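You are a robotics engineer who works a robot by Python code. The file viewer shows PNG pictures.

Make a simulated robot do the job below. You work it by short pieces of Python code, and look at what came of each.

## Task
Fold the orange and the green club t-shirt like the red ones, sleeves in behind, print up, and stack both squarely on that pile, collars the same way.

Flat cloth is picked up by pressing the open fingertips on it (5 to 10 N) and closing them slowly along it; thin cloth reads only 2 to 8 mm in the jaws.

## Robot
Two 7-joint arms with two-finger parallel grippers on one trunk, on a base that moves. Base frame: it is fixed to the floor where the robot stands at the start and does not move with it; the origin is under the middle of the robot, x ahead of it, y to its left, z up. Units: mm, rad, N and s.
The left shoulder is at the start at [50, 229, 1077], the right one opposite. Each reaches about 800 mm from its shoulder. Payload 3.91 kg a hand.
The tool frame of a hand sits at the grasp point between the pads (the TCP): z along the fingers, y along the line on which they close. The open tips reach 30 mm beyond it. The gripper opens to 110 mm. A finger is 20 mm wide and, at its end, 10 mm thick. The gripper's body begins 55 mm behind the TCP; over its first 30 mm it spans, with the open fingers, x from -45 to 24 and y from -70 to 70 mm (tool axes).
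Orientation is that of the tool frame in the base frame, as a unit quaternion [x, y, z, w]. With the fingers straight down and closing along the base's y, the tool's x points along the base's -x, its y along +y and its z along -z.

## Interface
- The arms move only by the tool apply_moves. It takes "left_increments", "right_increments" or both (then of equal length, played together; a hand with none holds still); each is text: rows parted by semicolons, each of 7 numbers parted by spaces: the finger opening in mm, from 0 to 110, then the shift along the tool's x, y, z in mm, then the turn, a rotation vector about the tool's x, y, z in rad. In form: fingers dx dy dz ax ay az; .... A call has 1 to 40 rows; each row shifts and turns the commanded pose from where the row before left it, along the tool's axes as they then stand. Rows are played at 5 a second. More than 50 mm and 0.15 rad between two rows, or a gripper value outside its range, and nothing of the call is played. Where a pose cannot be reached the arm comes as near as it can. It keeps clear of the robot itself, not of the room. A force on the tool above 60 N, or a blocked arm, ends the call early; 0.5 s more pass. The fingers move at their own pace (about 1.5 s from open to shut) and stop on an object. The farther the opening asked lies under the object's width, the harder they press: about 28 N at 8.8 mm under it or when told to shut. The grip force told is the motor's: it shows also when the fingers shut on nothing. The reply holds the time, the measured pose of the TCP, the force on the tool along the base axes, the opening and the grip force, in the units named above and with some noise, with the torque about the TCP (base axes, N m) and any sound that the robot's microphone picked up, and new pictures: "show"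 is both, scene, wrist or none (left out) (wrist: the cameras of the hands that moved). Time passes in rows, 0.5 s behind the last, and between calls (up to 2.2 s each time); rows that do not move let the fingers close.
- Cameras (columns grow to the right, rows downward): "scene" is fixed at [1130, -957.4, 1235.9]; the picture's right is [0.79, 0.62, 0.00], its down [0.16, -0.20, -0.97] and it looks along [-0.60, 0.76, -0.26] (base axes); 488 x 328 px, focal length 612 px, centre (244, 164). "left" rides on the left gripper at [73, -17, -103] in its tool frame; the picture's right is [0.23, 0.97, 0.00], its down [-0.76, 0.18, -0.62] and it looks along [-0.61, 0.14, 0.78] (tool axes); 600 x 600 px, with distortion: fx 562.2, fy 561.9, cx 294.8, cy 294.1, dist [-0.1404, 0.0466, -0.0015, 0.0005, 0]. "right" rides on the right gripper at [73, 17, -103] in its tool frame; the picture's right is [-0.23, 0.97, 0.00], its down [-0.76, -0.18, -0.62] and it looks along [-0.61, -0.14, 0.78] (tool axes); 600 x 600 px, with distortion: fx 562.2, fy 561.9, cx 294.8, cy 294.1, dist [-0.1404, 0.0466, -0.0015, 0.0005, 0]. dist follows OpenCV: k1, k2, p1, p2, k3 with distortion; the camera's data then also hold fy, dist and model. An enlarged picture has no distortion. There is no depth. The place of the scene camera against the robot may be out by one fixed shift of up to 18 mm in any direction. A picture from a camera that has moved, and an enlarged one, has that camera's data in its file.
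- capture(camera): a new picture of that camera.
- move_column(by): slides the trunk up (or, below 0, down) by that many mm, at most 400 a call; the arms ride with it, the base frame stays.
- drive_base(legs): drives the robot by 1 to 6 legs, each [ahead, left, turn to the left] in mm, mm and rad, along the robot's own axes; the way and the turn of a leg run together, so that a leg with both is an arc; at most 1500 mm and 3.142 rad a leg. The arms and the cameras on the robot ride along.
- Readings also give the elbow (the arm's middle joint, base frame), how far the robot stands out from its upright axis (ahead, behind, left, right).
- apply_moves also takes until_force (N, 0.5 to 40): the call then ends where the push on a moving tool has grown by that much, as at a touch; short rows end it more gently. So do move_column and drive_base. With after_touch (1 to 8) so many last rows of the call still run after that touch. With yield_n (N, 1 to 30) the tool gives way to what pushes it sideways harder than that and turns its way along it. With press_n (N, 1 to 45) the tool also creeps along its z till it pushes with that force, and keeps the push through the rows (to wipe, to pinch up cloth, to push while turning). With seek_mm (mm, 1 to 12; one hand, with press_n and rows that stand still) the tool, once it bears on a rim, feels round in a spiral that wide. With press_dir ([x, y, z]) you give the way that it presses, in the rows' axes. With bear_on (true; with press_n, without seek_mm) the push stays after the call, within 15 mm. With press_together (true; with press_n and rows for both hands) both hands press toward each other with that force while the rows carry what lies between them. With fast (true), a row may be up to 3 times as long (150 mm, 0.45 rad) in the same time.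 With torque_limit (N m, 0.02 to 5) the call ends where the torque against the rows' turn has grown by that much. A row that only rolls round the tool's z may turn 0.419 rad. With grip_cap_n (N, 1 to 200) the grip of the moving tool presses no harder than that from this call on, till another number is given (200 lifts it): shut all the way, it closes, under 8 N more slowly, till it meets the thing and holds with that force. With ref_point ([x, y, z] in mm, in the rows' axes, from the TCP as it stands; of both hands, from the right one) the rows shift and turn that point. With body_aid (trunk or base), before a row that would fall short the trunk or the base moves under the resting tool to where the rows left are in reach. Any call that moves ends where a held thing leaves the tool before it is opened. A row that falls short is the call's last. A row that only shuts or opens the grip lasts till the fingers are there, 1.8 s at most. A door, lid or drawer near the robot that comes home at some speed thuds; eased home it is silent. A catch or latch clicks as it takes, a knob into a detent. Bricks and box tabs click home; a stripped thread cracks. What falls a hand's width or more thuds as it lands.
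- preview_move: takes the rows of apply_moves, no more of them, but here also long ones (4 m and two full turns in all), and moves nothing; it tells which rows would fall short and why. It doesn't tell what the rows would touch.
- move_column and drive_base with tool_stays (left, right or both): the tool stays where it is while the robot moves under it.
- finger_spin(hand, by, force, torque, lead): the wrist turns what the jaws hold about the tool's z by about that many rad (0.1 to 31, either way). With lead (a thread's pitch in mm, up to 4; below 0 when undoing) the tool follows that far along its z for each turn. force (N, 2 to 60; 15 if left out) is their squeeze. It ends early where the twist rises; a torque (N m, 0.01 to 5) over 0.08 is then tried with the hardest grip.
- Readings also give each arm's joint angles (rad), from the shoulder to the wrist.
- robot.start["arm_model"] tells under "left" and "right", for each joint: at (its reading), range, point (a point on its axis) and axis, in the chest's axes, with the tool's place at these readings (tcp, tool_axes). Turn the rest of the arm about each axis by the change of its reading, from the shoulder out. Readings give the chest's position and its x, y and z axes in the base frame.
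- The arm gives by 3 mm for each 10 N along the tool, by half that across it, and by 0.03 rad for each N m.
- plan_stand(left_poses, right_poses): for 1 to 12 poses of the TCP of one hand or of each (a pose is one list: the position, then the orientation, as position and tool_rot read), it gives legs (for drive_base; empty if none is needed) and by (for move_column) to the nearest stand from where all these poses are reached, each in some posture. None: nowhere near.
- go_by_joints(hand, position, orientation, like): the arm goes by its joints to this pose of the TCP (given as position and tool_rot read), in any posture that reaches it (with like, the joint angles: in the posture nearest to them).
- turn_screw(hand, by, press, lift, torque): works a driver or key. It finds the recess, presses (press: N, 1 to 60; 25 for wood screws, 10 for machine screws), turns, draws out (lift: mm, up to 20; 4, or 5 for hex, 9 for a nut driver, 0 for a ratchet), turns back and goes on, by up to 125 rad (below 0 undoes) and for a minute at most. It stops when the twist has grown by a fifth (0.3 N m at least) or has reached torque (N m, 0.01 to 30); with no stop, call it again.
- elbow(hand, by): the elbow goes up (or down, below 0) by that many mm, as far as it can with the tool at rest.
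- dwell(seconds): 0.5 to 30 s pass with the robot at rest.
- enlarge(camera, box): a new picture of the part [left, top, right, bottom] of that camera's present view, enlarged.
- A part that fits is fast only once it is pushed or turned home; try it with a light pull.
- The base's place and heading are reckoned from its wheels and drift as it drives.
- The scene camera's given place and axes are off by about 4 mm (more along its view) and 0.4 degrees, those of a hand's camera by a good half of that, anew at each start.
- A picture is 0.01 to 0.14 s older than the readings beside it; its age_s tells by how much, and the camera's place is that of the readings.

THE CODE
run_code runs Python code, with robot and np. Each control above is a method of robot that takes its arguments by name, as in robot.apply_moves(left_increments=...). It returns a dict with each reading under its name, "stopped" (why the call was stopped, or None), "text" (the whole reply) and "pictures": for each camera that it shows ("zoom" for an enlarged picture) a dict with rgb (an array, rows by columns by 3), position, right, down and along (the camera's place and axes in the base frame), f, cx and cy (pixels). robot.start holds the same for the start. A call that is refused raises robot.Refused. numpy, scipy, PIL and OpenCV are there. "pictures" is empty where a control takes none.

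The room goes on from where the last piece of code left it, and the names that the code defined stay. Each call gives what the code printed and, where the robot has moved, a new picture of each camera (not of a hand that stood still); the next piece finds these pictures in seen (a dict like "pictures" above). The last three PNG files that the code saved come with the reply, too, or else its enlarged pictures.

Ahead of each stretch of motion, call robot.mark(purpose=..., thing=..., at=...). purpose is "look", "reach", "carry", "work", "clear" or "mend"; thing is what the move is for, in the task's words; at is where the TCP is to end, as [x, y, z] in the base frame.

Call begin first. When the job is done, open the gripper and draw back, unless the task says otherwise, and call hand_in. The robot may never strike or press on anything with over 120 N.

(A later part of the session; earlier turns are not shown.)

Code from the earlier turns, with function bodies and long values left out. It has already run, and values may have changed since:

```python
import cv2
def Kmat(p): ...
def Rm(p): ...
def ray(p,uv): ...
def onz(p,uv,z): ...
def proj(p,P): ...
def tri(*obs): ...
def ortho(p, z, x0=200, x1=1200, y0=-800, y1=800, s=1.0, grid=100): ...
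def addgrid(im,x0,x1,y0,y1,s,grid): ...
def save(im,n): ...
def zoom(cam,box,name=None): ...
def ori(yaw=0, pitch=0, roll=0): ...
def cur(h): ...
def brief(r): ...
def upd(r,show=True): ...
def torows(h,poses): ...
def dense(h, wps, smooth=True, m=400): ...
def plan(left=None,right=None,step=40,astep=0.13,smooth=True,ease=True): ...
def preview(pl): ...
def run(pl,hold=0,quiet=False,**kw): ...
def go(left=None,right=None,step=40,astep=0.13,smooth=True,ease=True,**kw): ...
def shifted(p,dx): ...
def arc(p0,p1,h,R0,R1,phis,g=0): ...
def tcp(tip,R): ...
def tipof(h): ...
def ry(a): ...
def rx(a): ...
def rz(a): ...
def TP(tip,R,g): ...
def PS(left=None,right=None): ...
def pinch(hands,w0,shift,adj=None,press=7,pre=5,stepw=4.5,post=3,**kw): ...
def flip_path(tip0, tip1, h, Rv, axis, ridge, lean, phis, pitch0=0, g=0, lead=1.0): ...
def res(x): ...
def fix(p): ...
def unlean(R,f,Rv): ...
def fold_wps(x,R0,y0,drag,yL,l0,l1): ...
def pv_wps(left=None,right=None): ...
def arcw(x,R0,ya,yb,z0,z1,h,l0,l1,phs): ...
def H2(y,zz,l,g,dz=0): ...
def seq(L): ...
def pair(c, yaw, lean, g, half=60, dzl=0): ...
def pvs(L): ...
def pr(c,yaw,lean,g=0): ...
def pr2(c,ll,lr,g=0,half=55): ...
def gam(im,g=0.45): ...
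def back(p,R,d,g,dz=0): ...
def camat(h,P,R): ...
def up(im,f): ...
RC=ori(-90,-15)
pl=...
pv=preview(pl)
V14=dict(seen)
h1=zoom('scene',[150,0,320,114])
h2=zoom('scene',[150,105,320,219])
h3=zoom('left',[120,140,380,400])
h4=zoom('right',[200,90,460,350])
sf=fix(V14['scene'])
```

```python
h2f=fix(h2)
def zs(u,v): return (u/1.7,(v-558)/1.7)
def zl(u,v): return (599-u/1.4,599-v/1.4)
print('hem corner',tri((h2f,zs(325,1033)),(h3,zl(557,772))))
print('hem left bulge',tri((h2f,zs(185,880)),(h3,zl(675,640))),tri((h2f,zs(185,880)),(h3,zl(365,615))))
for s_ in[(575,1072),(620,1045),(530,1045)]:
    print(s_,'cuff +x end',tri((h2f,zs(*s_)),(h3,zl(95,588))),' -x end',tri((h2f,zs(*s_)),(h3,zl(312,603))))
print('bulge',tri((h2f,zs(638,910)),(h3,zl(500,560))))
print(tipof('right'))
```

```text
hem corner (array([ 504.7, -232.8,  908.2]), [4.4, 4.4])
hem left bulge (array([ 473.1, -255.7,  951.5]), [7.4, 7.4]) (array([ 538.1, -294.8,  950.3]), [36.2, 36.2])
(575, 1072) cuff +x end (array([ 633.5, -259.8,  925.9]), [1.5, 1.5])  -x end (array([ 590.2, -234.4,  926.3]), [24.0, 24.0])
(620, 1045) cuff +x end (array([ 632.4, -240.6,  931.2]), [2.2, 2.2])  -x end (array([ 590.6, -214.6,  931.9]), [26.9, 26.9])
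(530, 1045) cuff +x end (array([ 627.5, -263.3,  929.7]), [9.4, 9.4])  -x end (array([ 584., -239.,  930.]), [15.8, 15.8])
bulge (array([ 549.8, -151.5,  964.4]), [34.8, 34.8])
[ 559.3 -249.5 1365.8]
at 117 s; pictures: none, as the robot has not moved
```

```python
o,v=ray(h3,zl(312,603))
for y in(-180,-200,-220,-240,-260,-280,-300):
    P_=o+v*(y-o[1])/v[1]; uv=proj(h2f,P_)[0]; print(P_,uv[0]*1.7,uv[1]*1.7+558)
k1=zoom('scene',[215,150,295,222]); k2=zoom('left',[260,195,360,295])
save(up(gam(k1['rgb'],.7),1.8),'a.png'); save(np.rot90(gam(k2['rgb'],.6),2),'b.png')
```

```text
[ 565.9 -180.   963.3] 557.590704140047 863.2413436027689
[ 567.9 -200.   955.8] 525.9331660054752 898.9703244588486
[ 569.9 -220.   948.3] 493.3300171114334 935.7665300807571
[ 571.9 -240.   940.9] 459.7382470023508 973.678502453572
[ 573.9 -260.   933.4] 425.11219666536766 1012.7577727478297
[ 575.8 -280.   925.9] 389.4033514720521 1053.0590950073577
[ 577.8 -300.   918.4] 352.5601143867513 1094.6407021083578
at 117 s; pictures: a.png, b.png
```

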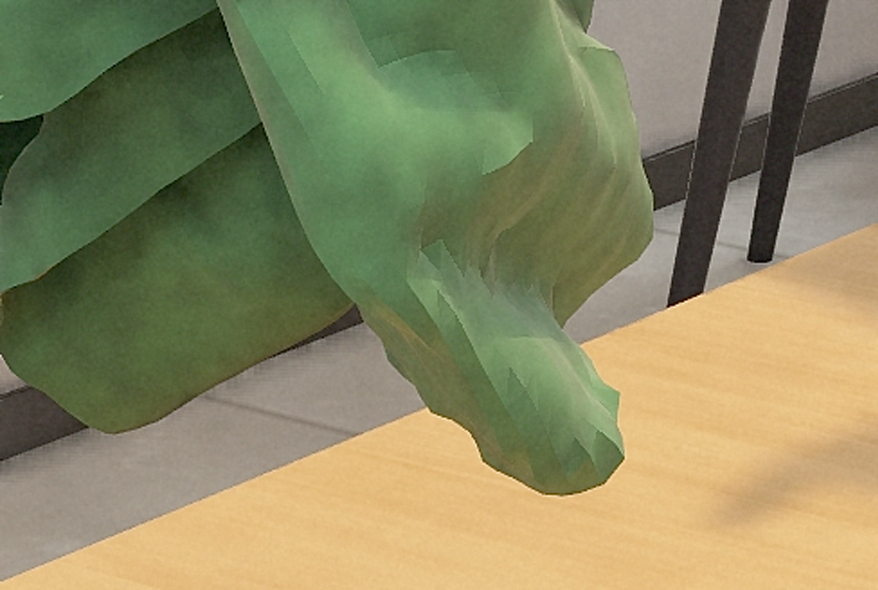

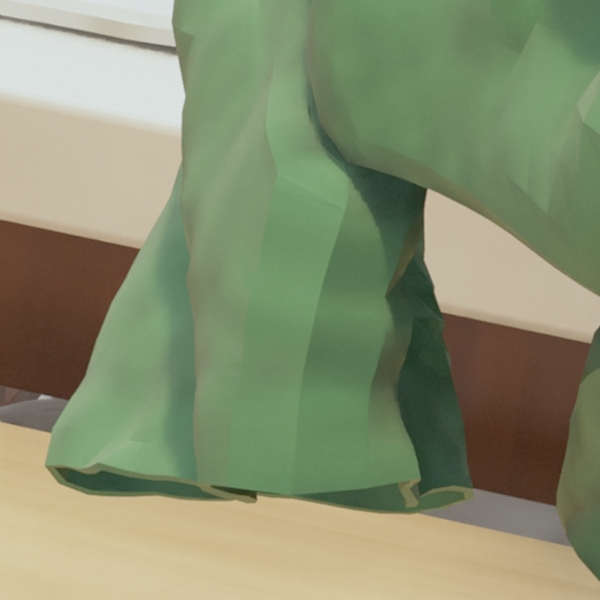

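```python
robot.mark(purpose='reach',thing='the lower shoulder of the green t-shirt',at=[530,-140,1110])
T0=tipof('right').copy()
GLo=ori(-42,68)
print(GLo.as_matrix()[:,2])
pl=plan(right=[TP([620,-255,1368],ori(-140,-58),0),TP([680,-260,1368],ori(-190,-58),0)],
        left=[TP([535,-20,1075],ori(-65,55),80),TP([535,-140,1105],GLo,70)],step=30,astep=0.09)
pv=preview(pl)
if 'every row' in pv['text']: r=run(pl,hold=4)
```

```text
[ 0.7 -0.6 -0.4]
21 rows; every row is in reach
t 122.4 stopped: None
  left [514.9, -120.8, 1117.5] z [0.69, -0.62, -0.37] y [0.67, 0.74, 0.0] F [0.3, 0.3, 0.1] w 71.0 g 0.0 q [1.888, 1.136, -1.44, 2.386, 1.208, -0.784, 0.824] elb [285.9, 274.9, 1126.0]
  right [655.6, -256.0, 1383.5] z [0.83, -0.15, -0.53] y [-0.17, -0.99, 0.01] F [-0.1, -0.1, -0.3] w 2.8 g 28.1 q [2.639, -0.094, -2.128, 0.74, -1.21, 1.36, 0.857] elb [305.9, -409.2, 1341.0]
  base [94.5, -227.8, 0.002] chest [97.8, -227.6, 1076.7]
at 123 s; pictures: scene, right, left
```

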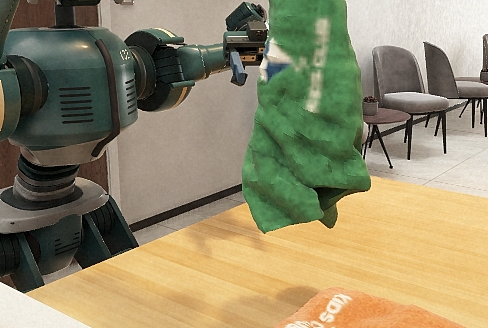

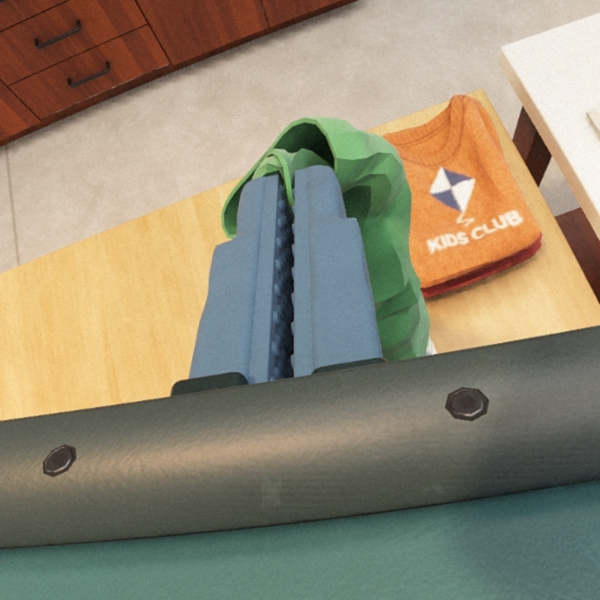

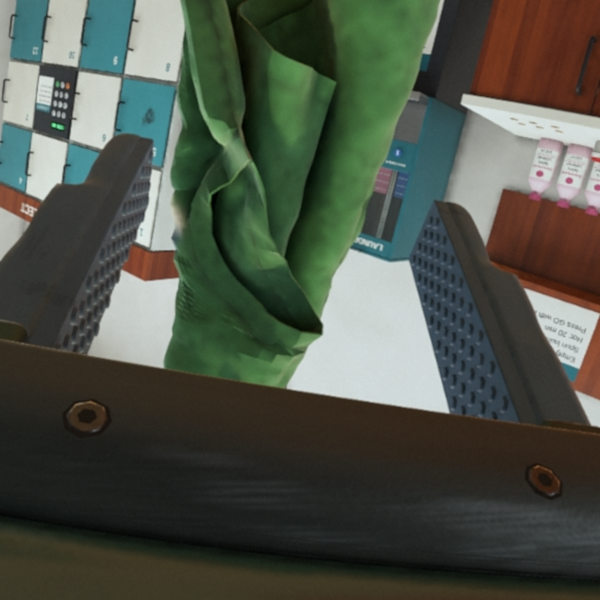

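```python
V15=dict(seen)
m1=zoom('left',[110,0,450,340]); save(up(np.rot90(gam(m1['rgb'],.6),2),1.5),'a.png')
m2=zoom('scene',[200,0,380,121]); m3=zoom('scene',[200,115,380,236])
save(np.vstack([up(gam(m2['rgb'],.75),1.5),up(gam(m3['rgb'],.75),1.5)]),'b.png')
T1=tipof('right').copy()
def moved(p,T0,T1,ang):
    q=dict(p); Rr=rz(ang); q['position']=Rr.apply(np.array(p['position'])-T0)+T1
    for k in('right','down','along'): q[k]=Rr.apply(p[k])
    return q
h1m=moved(fix(h1),T0,T1,-100); h2m=moved(fix(h2),T0,T1,-100)
print('upper neck pt',tri((h1m,(220/1.7,145/1.7)),(V15['left'],(323,333))))
print('lower neck pt',tri((h1m,(210/1.7,445/1.7)),(V15['left'],(222,150))),tri((h1m,(210/1.7,445/1.7)),(V15['left'],(250,160))))
for uv,sv in[((243,128),(275/1.7,505/1.7)),((240,80),(300/1.7,555/1.7))]:
    print(tri((h1m,sv),(V15['left'],uv)))
for uv in[(243,128),(240,80),(230,20)]:
    for sv in[(310,620),(340,690),(385,775)]: print(uv,sv,tri((h2m,zs(*sv)),(V15['left'],uv)))
```

```text
upper neck pt (array([ 669.7, -200. , 1187.7]), [3.1, 3.1])
lower neck pt (array([ 605.6, -237.4, 1103.6]), [0.8, 0.8]) (array([ 617. , -229.8, 1103.7]), [1.2, 1.2])
(array([ 625.6, -246.2, 1088.1]), [3.2, 3.2])
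(array([ 626.5, -254.2, 1069.5]), [1.1, 1.1])
(243, 128) (310, 620) (array([ 630.8, -253.9, 1078. ]), [13.5, 13.5])
(243, 128) (340, 690) (array([ 634.3, -260.7, 1067.9]), [24.1, 24.1])
(243, 128) (385, 775) (array([ 639.7, -271.1, 1055.6]), [37.2, 37.2])
(240, 80) (310, 620) (array([ 628.3, -256.5, 1066.6]), [1.7, 1.7])
(240, 80) (340, 690) (array([ 632.9, -263.8, 1056.1]), [11.9, 11.9])
(240, 80) (385, 775) (array([ 639.8, -274.8, 1043.1]), [24.5, 24.5])
(230, 20) (310, 620) (array([ 620.1, -259.8, 1054. ]), [12.4, 12.4])
(230, 20) (340, 690) (array([ 625.8, -267.6, 1042.8]), [2.8, 2.8])
(230, 20) (385, 775) (array([ 633.9, -279.2, 1028.9]), [9.0, 9.0])
at 123 s; pictures: a.png, b.png
```

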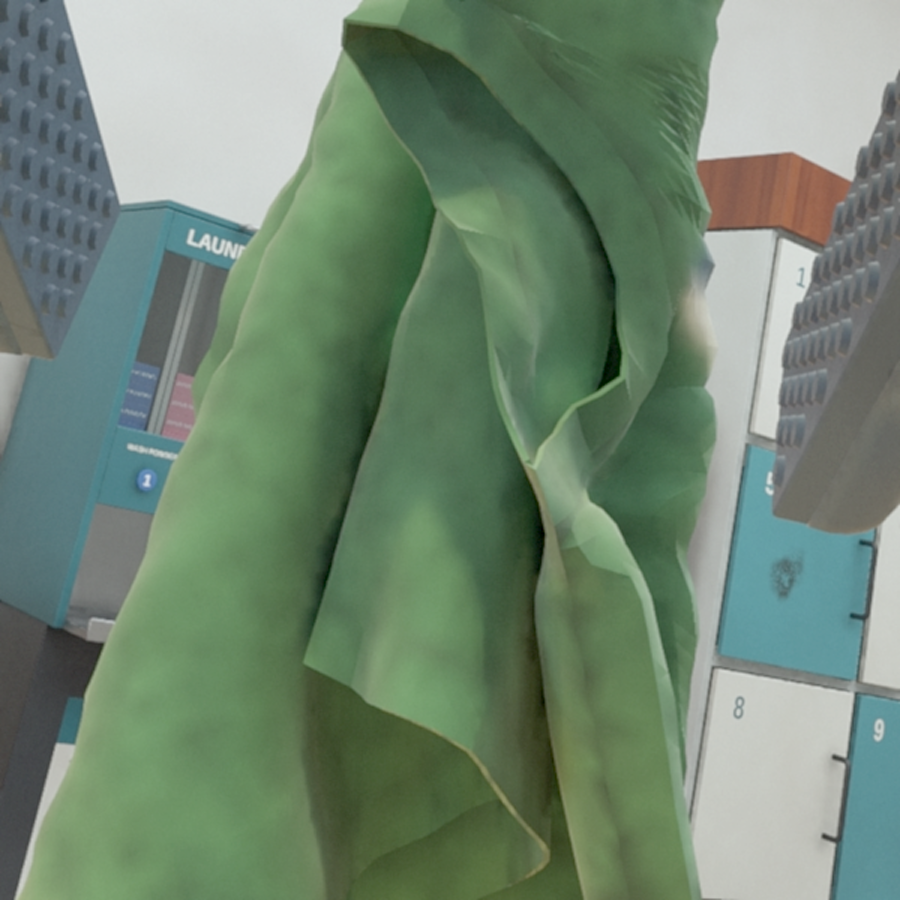

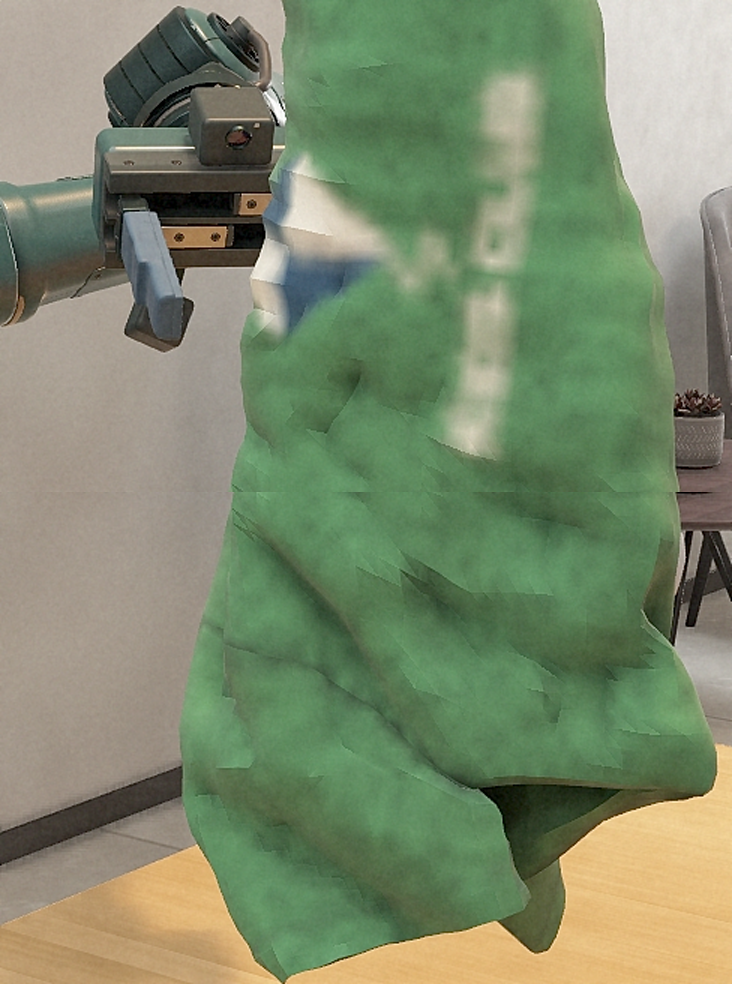

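```python
print('hem corner behind',tri((h2m,zs(240,650)),(V15['left'],(335,82))))
GLo=ori(-56,70); dG=GLo.as_matrix()[:,2]
E=np.array([626,-262,1056.])
pl=plan(left=[TP(E-45*dG,GLo,44)],step=25,astep=0.09)
pv=preview(pl)
if 'every row' in pv['text']: r=run(pl)
m4=zoom('left',[110,0,450,340]); save(up(np.rot90(gam(m4['rgb'],.6),2),1.5),'a.png')
```

```text
hem corner behind (array([ 652.2, -216.8, 1054. ]), [5.9, 5.9])
6 rows; every row is in reach
t 125.0 stopped: None
  left [586.8, -203.2, 1081.3] z [0.53, -0.78, -0.34] y [0.83, 0.56, -0.0] F [0.0, 0.2, 0.0] w 44.0 g 0.0 q [1.754, 0.833, -1.552, 2.049, 1.243, -0.496, 0.546] elb [365.0, 217.9, 1119.1]
  right [655.5, -255.9, 1383.6] z [0.83, -0.15, -0.53] y [-0.17, -0.99, 0.01] F [-0.1, -0.2, -0.2] w 2.8 g 27.9 q [2.641, -0.093, -2.128, 0.747, -1.21, 1.358, 0.86] elb [305.0, -410.1, 1342.0]
  base [94.5, -227.8, 0.002] chest [97.7, -227.5, 1077.3]
at 125 s; pictures: scene, left, a.png
```

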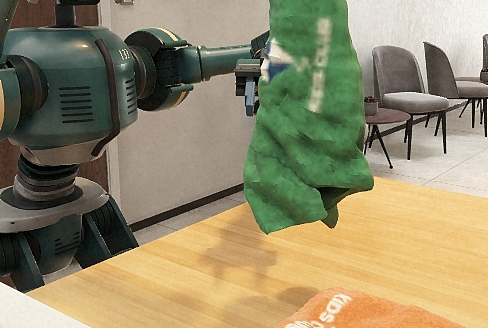

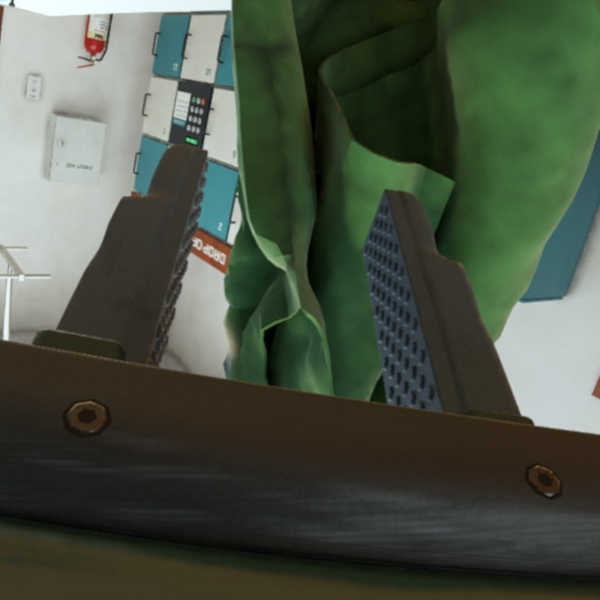

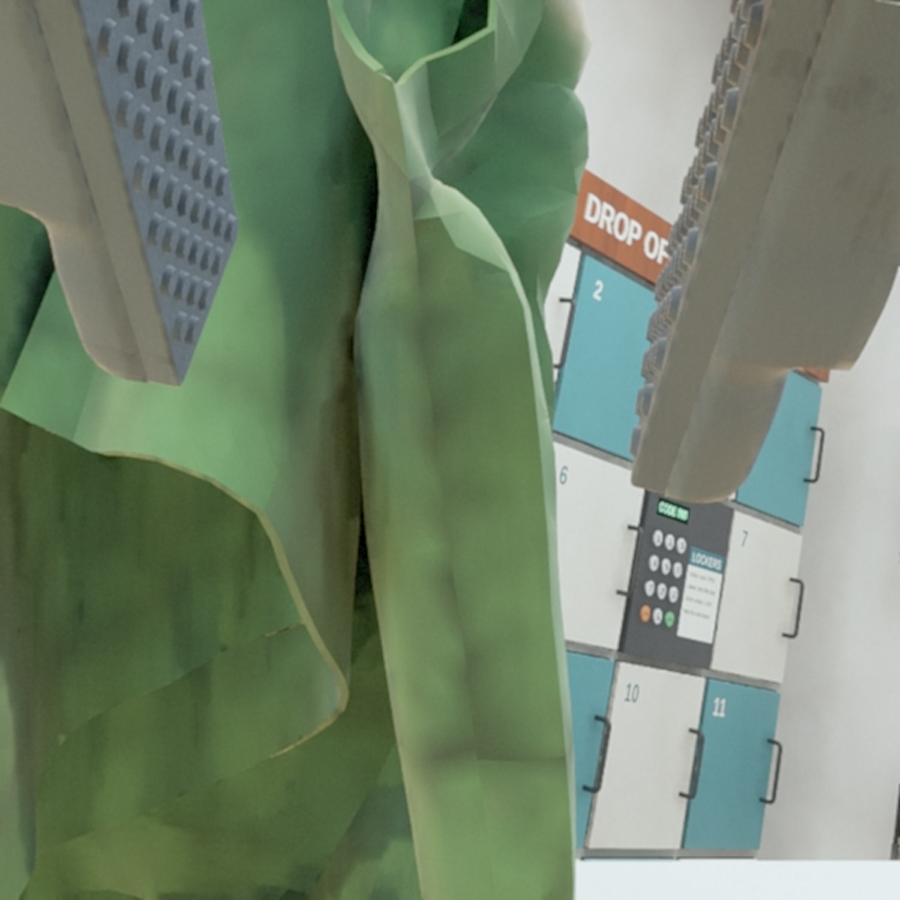

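```python
def un(u,v): return (599-u/1.5,599-v/1.5)
pL,RL=cur('left'); tp=tipof('left')
for nm,a,b in[('collar pt',(533,467),(397,84)),('bulge',(587,503),(432,180)),('notch',(633,573),(505,270)),('front edge',(655,620),(527,320)),('hem corner',(304,662),(2,405)),('hem mid',(470,752),(262,510)),('hem loop',(548,858),(346,700)),('edge bump',(535,600),(355,335)),('edge',(560,780),(380,600))]:
    X,e=tri((m1,un(*a)),(m4,un(*b))); print(nm,X,e,'tool',RL.inv().apply(X-tp))
```

```text
collar pt [ 616.9 -231.5 1104.1] [0.6, 0.6] tool [-35.3   8.8   0. ]
bulge [ 631.9 -259.9 1101.4] [1.5, 1.5] tool [-43.7   5.2  31. ]
notch [ 619.6 -264.1 1089.8] [1.1, 1.1] tool [-31.6  -7.3  31.6]
front edge [ 613.8 -264.9 1082.6] [2.1, 2.1] tool [-24.  -12.5  31.7]
hem corner [ 668.8 -225.7 1058.2] [0.7, 0.7] tool [-0.7 55.  38.8]
hem mid [ 630.8 -240.6 1051.7] [1.1, 1.1] tool [ 8.6 15.3 32.5]
hem loop [ 650.4 -285.6 1029.3] [0.3, 0.3] tool [13.1  6.2 85.5]
edge bump [ 646.4 -265.4 1079.9] [0.3, 0.3] tool [-27.9  14.1  50.3]
edge [ 645.6 -281.5 1044.8] [0.7, 0.7] tool [ 0.6  4.4 74.4]
at 125 s; pictures: none, as the robot has not moved
```

```python
curve4=np.array([(527,320),(545,430),(556,520),(563,620),(570,720),(574,800),(575,890)],float)
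cs=np.stack([np.interp(np.linspace(320,890,120),curve4[:,1],curve4[:,0]),np.linspace(320,890,120)],1)
for a in[(655,620),(667,700),(680,770),(690,830),(699,895)]:
    best=min(((tri((m1,un(*a)),(m4,un(*b))),tuple(b)) for b in cs),key=lambda t:t[0][1][0])
    print(a,best[1],best[0],'tool',RL.inv().apply(best[0][0]-tp))
```

```text
(655, 620) (np.float64(533.270435446906), np.float64(358.3193277310924)) (array([ 622.8, -277.3, 1081.3]), [0.0, 0.0]) tool [-28.  -12.   46.5]
(667, 700) (np.float64(549.1185807656395), np.float64(463.69747899159665)) (array([ 617.8, -278.6, 1067.1]), [0.1, 0.1]) tool [-14.1 -16.9  49.8]
(680, 770) (np.float64(559.1), np.float64(564.2857142857142)) (array([ 617.9, -285.5, 1054.6]), [0.0, 0.0]) tool [ -4.3 -20.7  59.5]
(690, 830) (np.float64(565.135294117647), np.float64(650.5042016806723)) (array([ 618.6, -291.8, 1043.6]), [0.1, 0.1]) tool [  4.1 -23.6  68.6]
(699, 895) (np.float64(571.0756302521008), np.float64(741.5126050420167)) (array([ 618.3, -296.8, 1032. ]), [0.1, 0.1]) tool [ 13.7 -26.7  76.3]
at 125 s; pictures: none, as the robot has not moved
```

```python
def rel(v): return tp+RL.apply(v)
pl=plan(left=[TP(rel([22,-12,35]),RL,48),TP(rel([25,-15,99]),RL,48)],step=18)
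pv=preview(pl)
if 'every row' in pv['text']: r=run(pl)
m5=zoom('left',[110,0,450,340]); save(up(np.rot90(gam(m5['rgb'],.6),2),1.5),'a.png')
z=zoom('scene',[190,60,380,240],'b.png')
```

```text
8 rows; every row is in reach
t 127.1 stopped: None
  left [621.7, -281.3, 1024.0] z [0.53, -0.78, -0.34] y [0.82, 0.57, -0.0] F [0.1, 0.3, 0.1] w 47.0 g 0.0 q [1.574, 0.555, -1.539, 1.854, 0.902, -0.496, 0.735] elb [420.0, 149.2, 1079.2]
  right [655.5, -255.9, 1383.6] z [0.83, -0.15, -0.53] y [-0.17, -0.99, 0.01] F [-0.1, -0.1, -0.4] w 2.8 g 27.9 q [2.641, -0.091, -2.128, 0.75, -1.21, 1.356, 0.864] elb [305.0, -410.1, 1342.0]
  base [94.5, -227.8, 0.002] chest [97.7, -227.4, 1077.7]
at 127 s; pictures: scene, left, a.png, b.png
```

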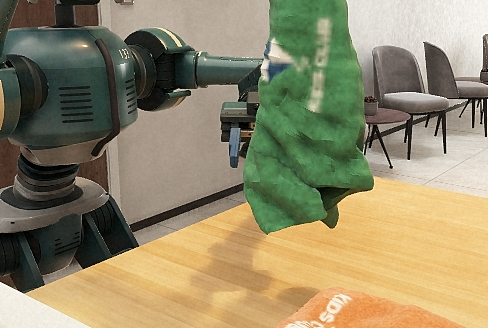

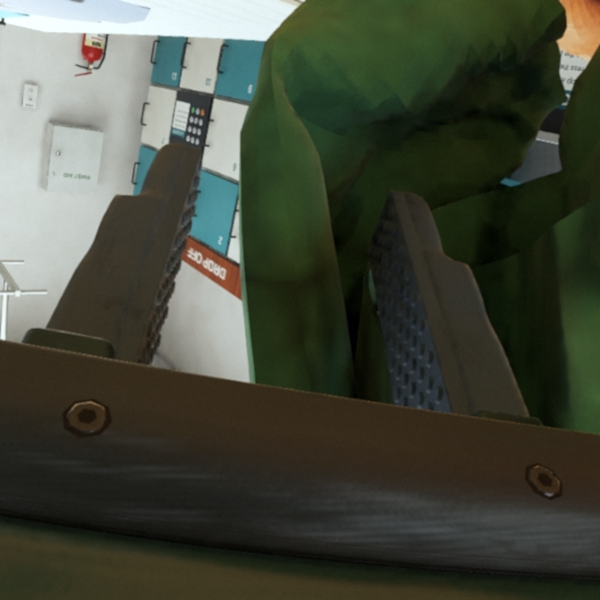

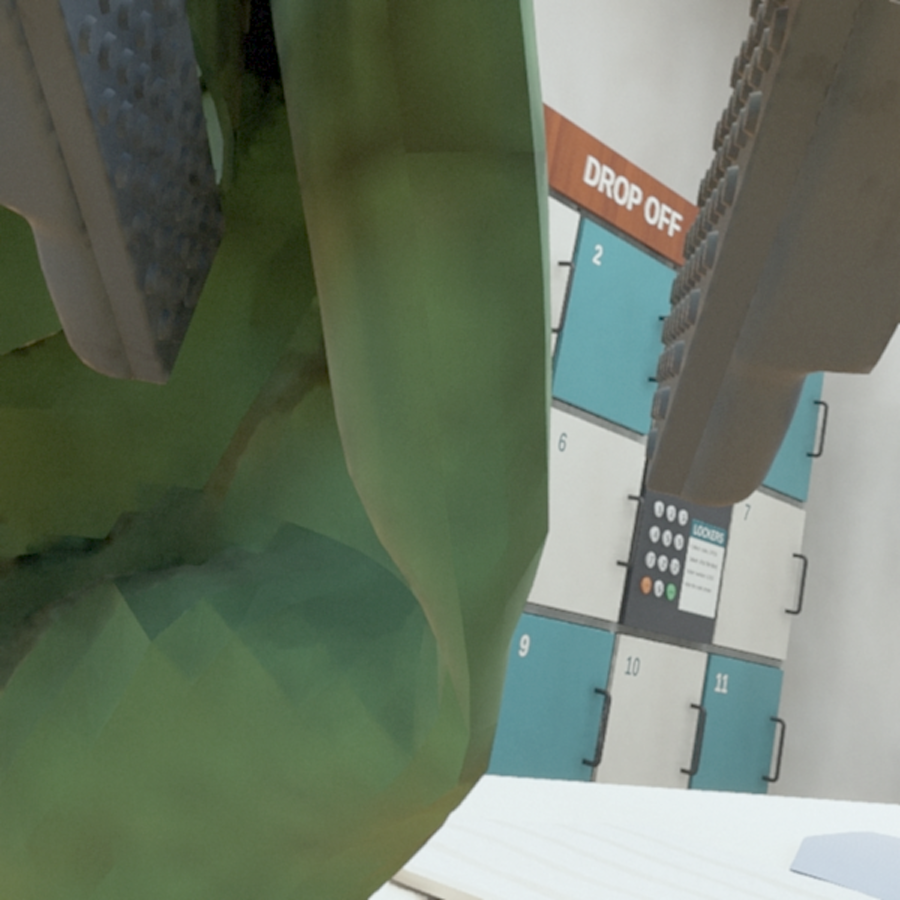

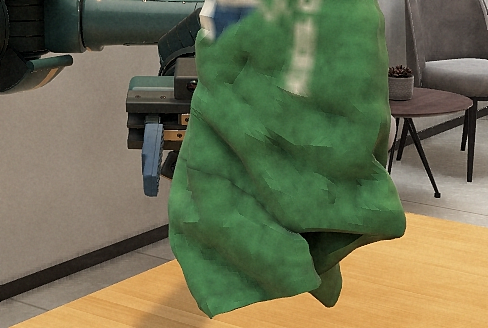

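```python
pL,RL=cur('left'); tp=tipof('left')
for nm,a,b in[('armhole front',(568,758),(540,154)),('armhole mid',(475,758),(405,152)),('armhole back',(400,758),(302,170)),('hem loop',(346,700),(220,170))]:
    X,e=tri((m4,un(*a)),(m5,un(*b))); print(nm,X,e,'tool',RL.inv().apply(X-tp))
```

```text
armhole front [ 615.2 -291.4 1030.2] [0.2, 0.2] tool [ -7.4 -11.1 -27.8]
armhole mid [ 624.4 -283.2 1027.6] [0.2, 0.2] tool [ -4.4   1.2 -28.3]
armhole back [ 634.8 -280.6 1025. ] [0.0, 0.0] tool [ -3.3  11.2 -23.9]
hem loop [ 654.8 -288.8 1028.5] [1.2, 1.2] tool [-12.8  23.   -8.1]
at 127 s; pictures: none, as the robot has not moved
```

```python
q=rel([5,1,-2])
r=run({'left':[TP(q,RL,48),TP(q,RL,36),TP(q,RL,24),TP(q,RL,12),TP(q,RL,0),TP(q,RL,0),TP(q,RL,0)]})
m6=zoom('left',[110,0,450,340]); save(up(np.rot90(gam(m6['rgb'],.6),2),1.5),'a.png')
```

```text
t 134.1 stopped: None
  left [621.5, -277.8, 1019.9] z [0.53, -0.78, -0.34] y [0.83, 0.56, -0.0] F [0.0, 0.3, 0.1] w 2.8 g 5.6 q [1.564, 0.565, -1.539, 1.861, 0.892, -0.49, 0.735] elb [418.0, 152.1, 1075.9]
  right [655.6, -256.0, 1383.6] z [0.83, -0.15, -0.53] y [-0.17, -0.99, 0.01] F [-0.3, -0.2, -0.3] w 2.8 g 28.4 q [2.641, -0.091, -2.128, 0.75, -1.21, 1.356, 0.864] elb [305.0, -410.1, 1342.0]
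  base [94.5, -227.8, 0.002] chest [97.8, -227.5, 1077.7]
at 134 s; pictures: scene, left, a.png
```

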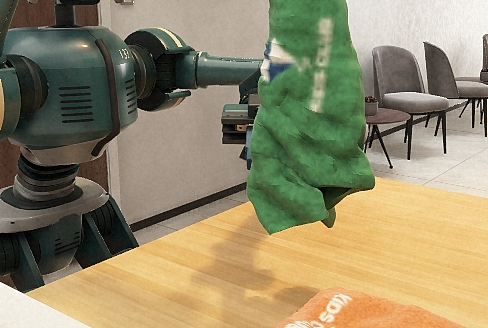

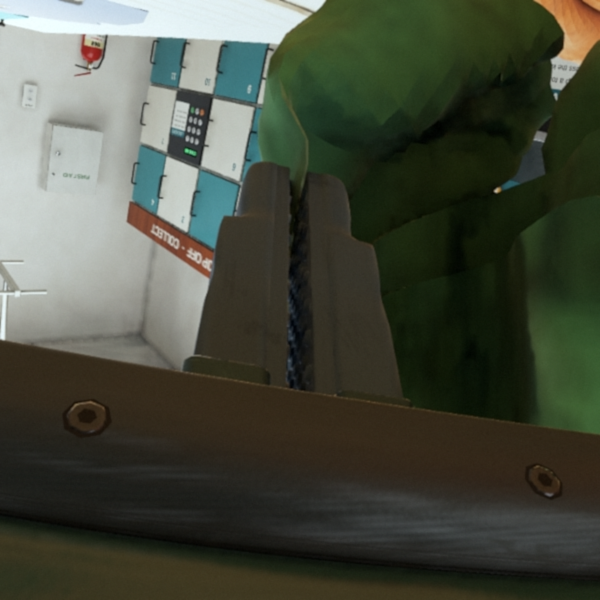

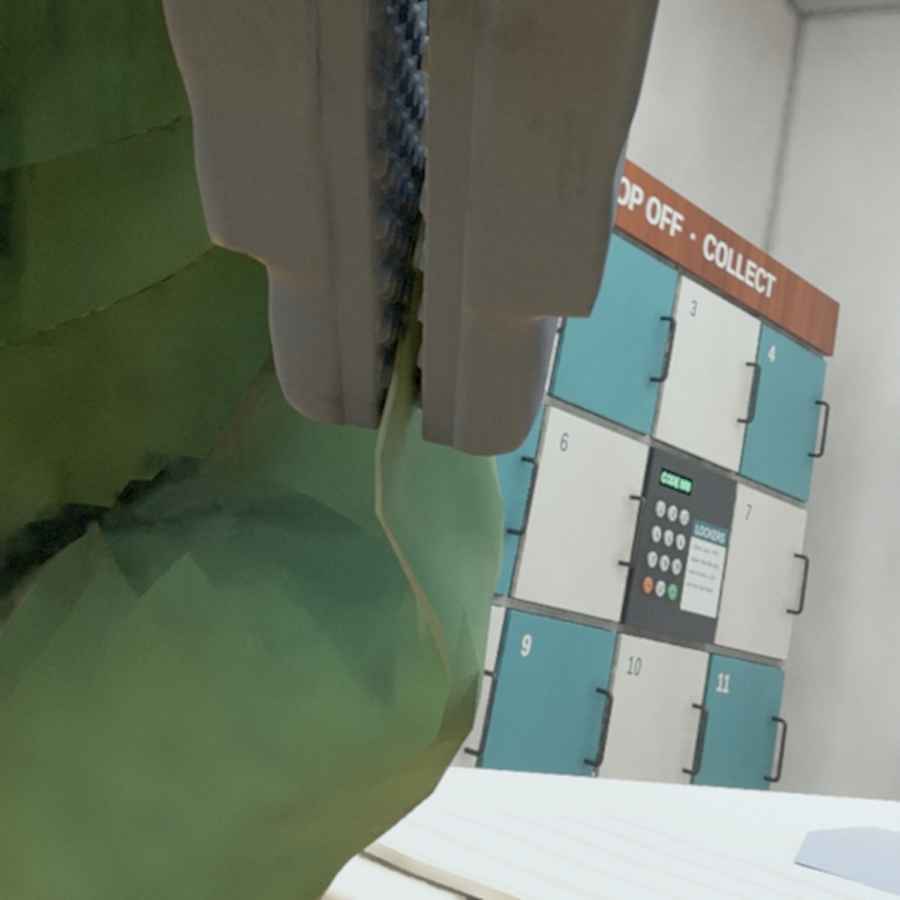

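```python
robot.mark(purpose='work',thing='spread the green t-shirt between the hands',at=[620,-45,1310])
tl,tr=tipof('left'),tipof('right'); RL0,RR0=cur('left')[1],cur('right')[1]
RL1=ry(-50)*ori(-90,0); RR1=ry(-60)*ori(90,28)
WL=[];WR=[]
c0=(tl+tr)/2; c1=np.array([650,-228,1268.])
for s_ in np.linspace(0,1,7)[1:]:
    th=np.radians(-6+s_*104); c=c0+(c1-c0)*s_
    d=np.array([-43*(1-s_),360*np.sin(th),-360*np.cos(th)])
    WL.append(TP(c+d/2,unlean(RL0,s_,RL1),0)); WR.append(TP(c-d/2,unlean(RR0,s_,RR1),0))
print(WL[-1][0],WR[-1][0])
pl=plan(left=WL,right=WR,step=32,astep=0.11)
pv=preview(pl)
if 'every row' in pv['text']: r=run(pl,hold=3)
print(tipof('left'),tipof('right'))
```

```text
[ 627.   -49.8 1312.3] [ 627.1 -420.3 1256.2]
16 rows; every row is in reach
t 138.0 stopped: None
  left [626.3, -49.8, 1311.9] z [0.76, 0.0, -0.64] y [0.64, 0.0, 0.76] F [0.2, -0.1, -0.1] w 2.8 g 5.7 q [2.464, 0.576, -1.688, 1.403, 1.607, -1.47, -0.749] elb [317.1, 154.9, 1287.0]
  right [625.9, -419.1, 1255.3] z [0.76, 0.47, -0.44] y [-0.5, 0.0, -0.87] F [0.0, -0.1, -0.1] w 2.8 g 27.6 q [2.606, 0.918, -2.065, 1.73, -1.194, 0.761, 2.119] elb [261.1, -691.0, 1246.0]
  base [94.5, -227.8, 0.002] chest [97.8, -227.5, 1076.8]
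[ 649.2  -49.7 1292.6] [ 648.8 -405.  1242. ]
at 138 s; pictures: scene, right, left
```

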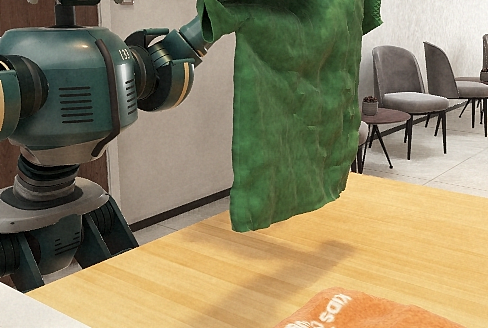

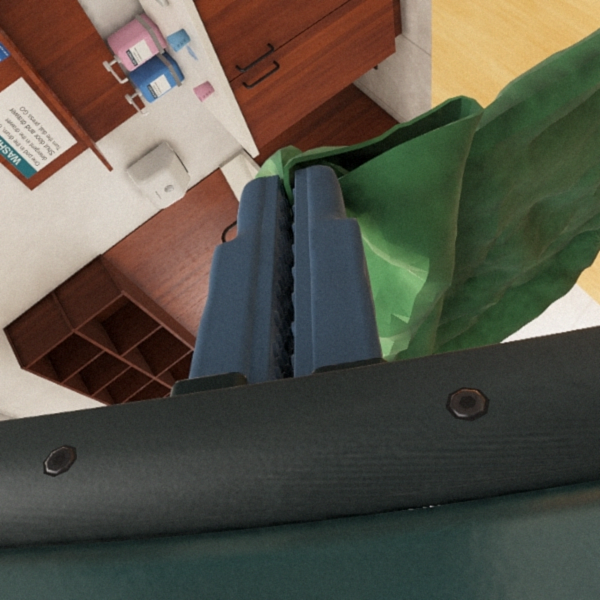

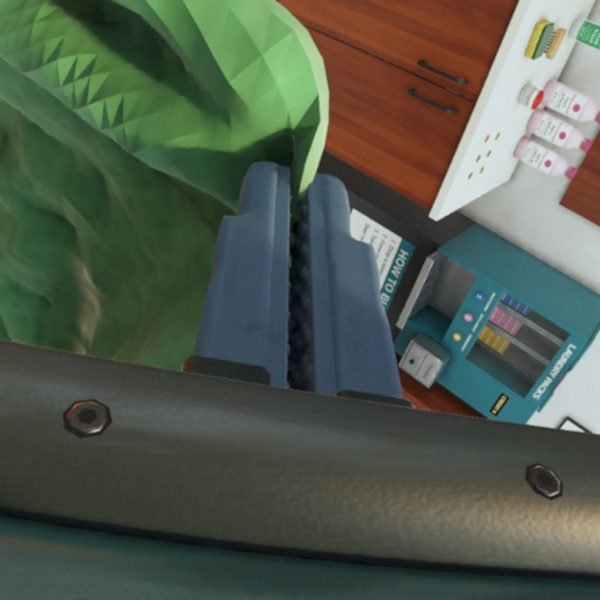

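```python
V16=dict(seen)
n1=zoom('scene',[185,0,395,141]); n2=zoom('scene',[185,110,395,251])
def orthox(p,x,y0,y1,z0,z1,s=1.5):
    H=int((z1-z0)*s);W=int((y1-y0)*s); jj,ii=np.meshgrid(np.arange(W),np.arange(H))
    P=np.stack([np.full(ii.shape,float(x)),y0+jj/s,z1-ii/s],-1).reshape(-1,3); uv=proj(p,P).reshape(H,W,2).astype(np.float32)
    im=cv2.remap(np.ascontiguousarray(p['rgb']),uv[...,0],uv[...,1],cv2.INTER_LINEAR)
    for y in range(y0,y1,50): cv2.line(im,(int((y-y0)*s),0),(int((y-y0)*s),8),(255,0,0),1); cv2.putText(im,str(y),(int((y-y0)*s)+2,20),0,0.4,(255,0,0),1)
    for zz in range(z0,z1,50): cv2.line(im,(0,int((z1-zz)*s)),(10,int((z1-zz)*s)),(255,0,0),1); cv2.putText(im,str(zz),(12,int((z1-zz)*s)),0,0.4,(255,0,0),1)
    return im
save(gam(orthox(fix(V16['scene']),655,-500,100,800,1350),.8),'a.png')
save(np.vstack([up(gam(n1['rgb'],.75),1.5),up(gam(n2['rgb'],.75),1.5)]),'b.png')
```

```text
at 141 s; pictures: a.png, b.png
```

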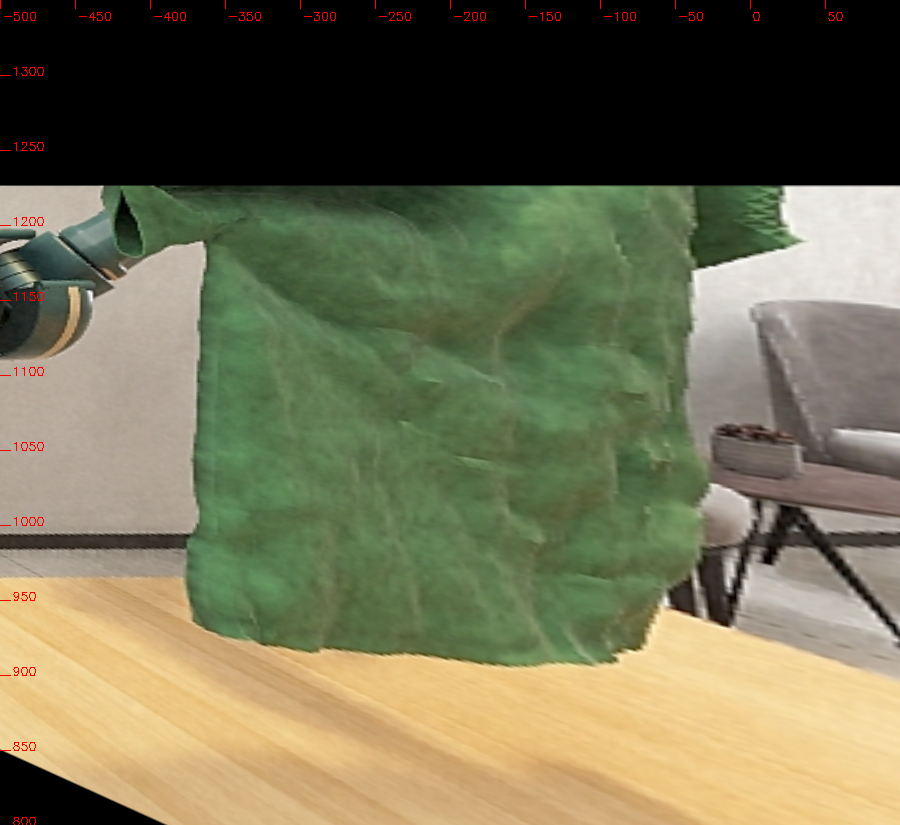

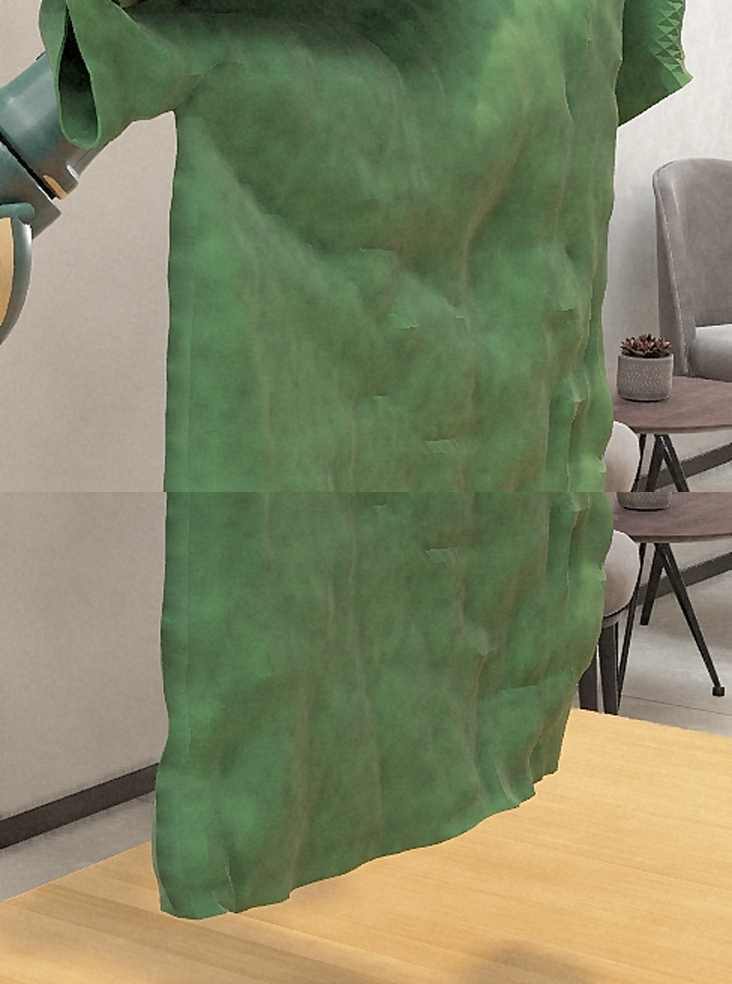

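```python
robot.mark(purpose='carry',thing='the green t-shirt to the free part of the table',at=[440,160,850])
r=upd(robot.drive_base(legs=[[0,200,0]]))
print(tipof('left'),tipof('right'))
yL=150; yR=yL-378
def layw(x,zz,al,ll,lr,pl_,dz=0):
    a=np.radians(al)
    return {'left':TP([x,yL,zz],ry(-ll)*ori(-90,pl_),0),'right':TP([x+92*np.cos(a),yR,max(zz-92*np.sin(a),824)],ry(-lr)*ori(90,28),0)}
LAY=[layw(780,1275,90,55,60,0),layw(900,1225,90,62,65,0),layw(890,1178,90,62,65,0),layw(820,1120,80,60,62,0),layw(740,1050,70,55,58,3),layw(660,985,62,48,52,8),layw(580,925,50,40,45,13),layw(510,870,28,32,40,18),layw(465,838,10,27,36,20),layw(450,826,2,25,35,20)]
s=seq(LAY); pl=plan(left=s['left'],right=s['right'],step=35,astep=0.11); pv=preview(pl)
```

```text
t 143.5 stopped: None
  left [627.0, 146.8, 1311.7] z [0.77, 0.0, -0.64] y [0.64, 0.0, 0.77] F [0.1, 0.0, -0.1] w 2.8 g 5.5 q [2.464, 0.578, -1.688, 1.403, 1.607, -1.47, -0.749] elb [317.9, 351.1, 1285.9]
  right [626.2, -223.0, 1255.9] z [0.77, 0.46, -0.44] y [-0.5, 0.0, -0.87] F [0.1, 0.4, -0.1] w 2.8 g 28.5 q [2.611, 0.916, -2.068, 1.731, -1.203, 0.759, 2.131] elb [261.1, -495.0, 1247.1]
  base [97.6, -32.7, -0.0] chest [98.3, -31.3, 1076.9]
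[ 650.   146.9 1292.4] [ 649.2 -209.1 1242.6]
26 rows; left hand would fall short: row 8, 26 (row 8: the arm is stretched; short by 5.0 mm and 0.0 rad; the last pose is in reach with the trunk moved by 50.0 mm; with body_aid the robot looks for a place from which the rows are in reach)
at 144 s; pictures: scene, right, left
```

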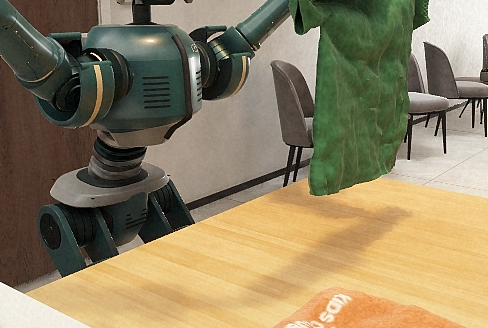

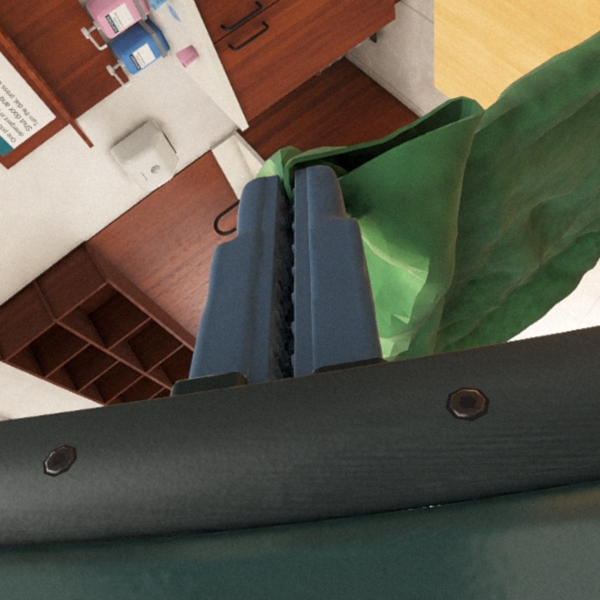

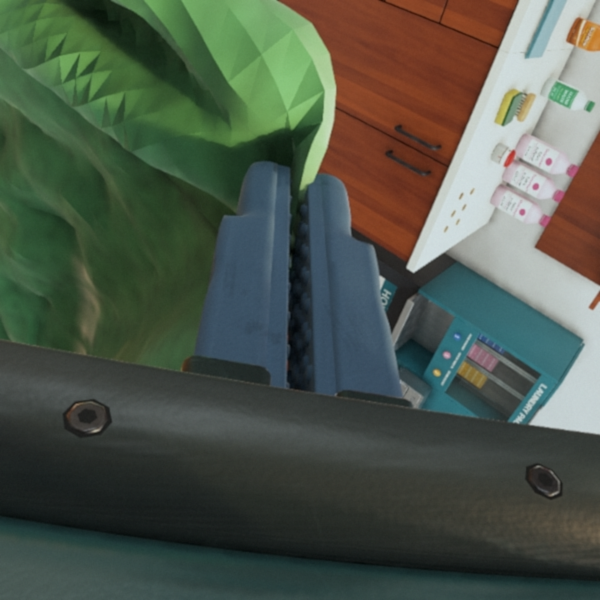

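```python
yR=yL-372
LAY=[layw(770,1270,90,60,62,0),layw(895,1222,90,72,68,0),layw(888,1178,90,72,68,0),layw(820,1120,80,64,62,0),layw(740,1050,70,55,58,3),layw(660,985,62,48,52,8),layw(580,925,50,38,45,15),layw(512,870,28,28,40,22),layw(472,838,10,22,36,26),layw(458,826,2,18,35,26)]
s=seq(LAY); pl=plan(left=s['left'],right=s['right'],step=35,astep=0.11); pv=preview(pl)
robot.mark(purpose='work',thing='lay the green t-shirt flat, back up',at=[449,163,852])
if 'every row' in pv['text']:
    r=go(left=s['left'][:1],right=s['right'][:1],step=30)
```

```text
26 rows; every row is in reach
t 146.2 stopped: None
  left [743.2, 149.5, 1285.4] z [0.87, 0.0, -0.5] y [0.5, 0.0, 0.87] F [0.2, -1.3, -0.2] w 2.8 g 5.3 q [2.274, 0.478, -1.737, 1.182, 1.398, -1.159, -0.808] elb [365.9, 323.9, 1259.1]
  right [745.6, -236.2, 1190.7] z [0.78, 0.47, -0.42] y [-0.47, -0.0, -0.88] F [-0.1, 1.1, 0.3] w 2.8 g 27.9 q [2.248, 0.782, -2.004, 1.398, -1.138, 0.581, 1.831] elb [336.8, -465.1, 1217.0]
  base [97.6, -32.5, -0.0] chest [98.5, -31.0, 1077.4]
at 146 s; pictures: scene, right, left
```

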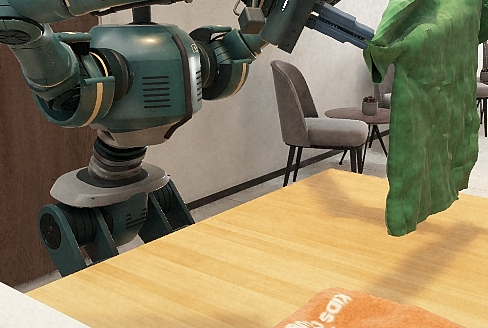

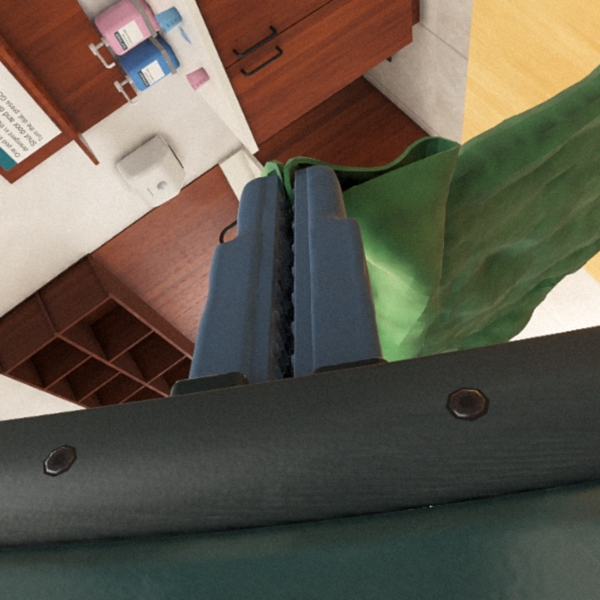

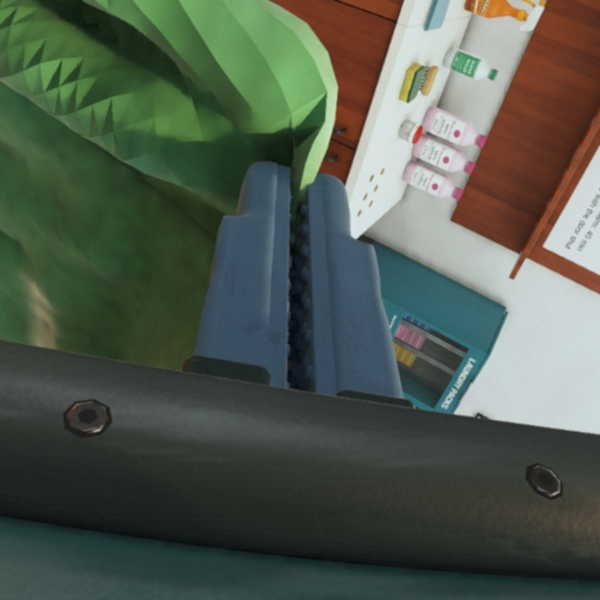

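```python
n1=zoom('scene',[330,0,488,106]); n2=zoom('scene',[330,135,488,241])
save(np.vstack([up(gam(n1['rgb'],.75),1.5),up(gam(n2['rgb'],.75),1.5)]),'b.png')
save(gam(orthox(fix(seen['scene']),772,-350,250,800,1300),.8),'a.png')
```

```text
at 148 s; pictures: b.png, a.png
```

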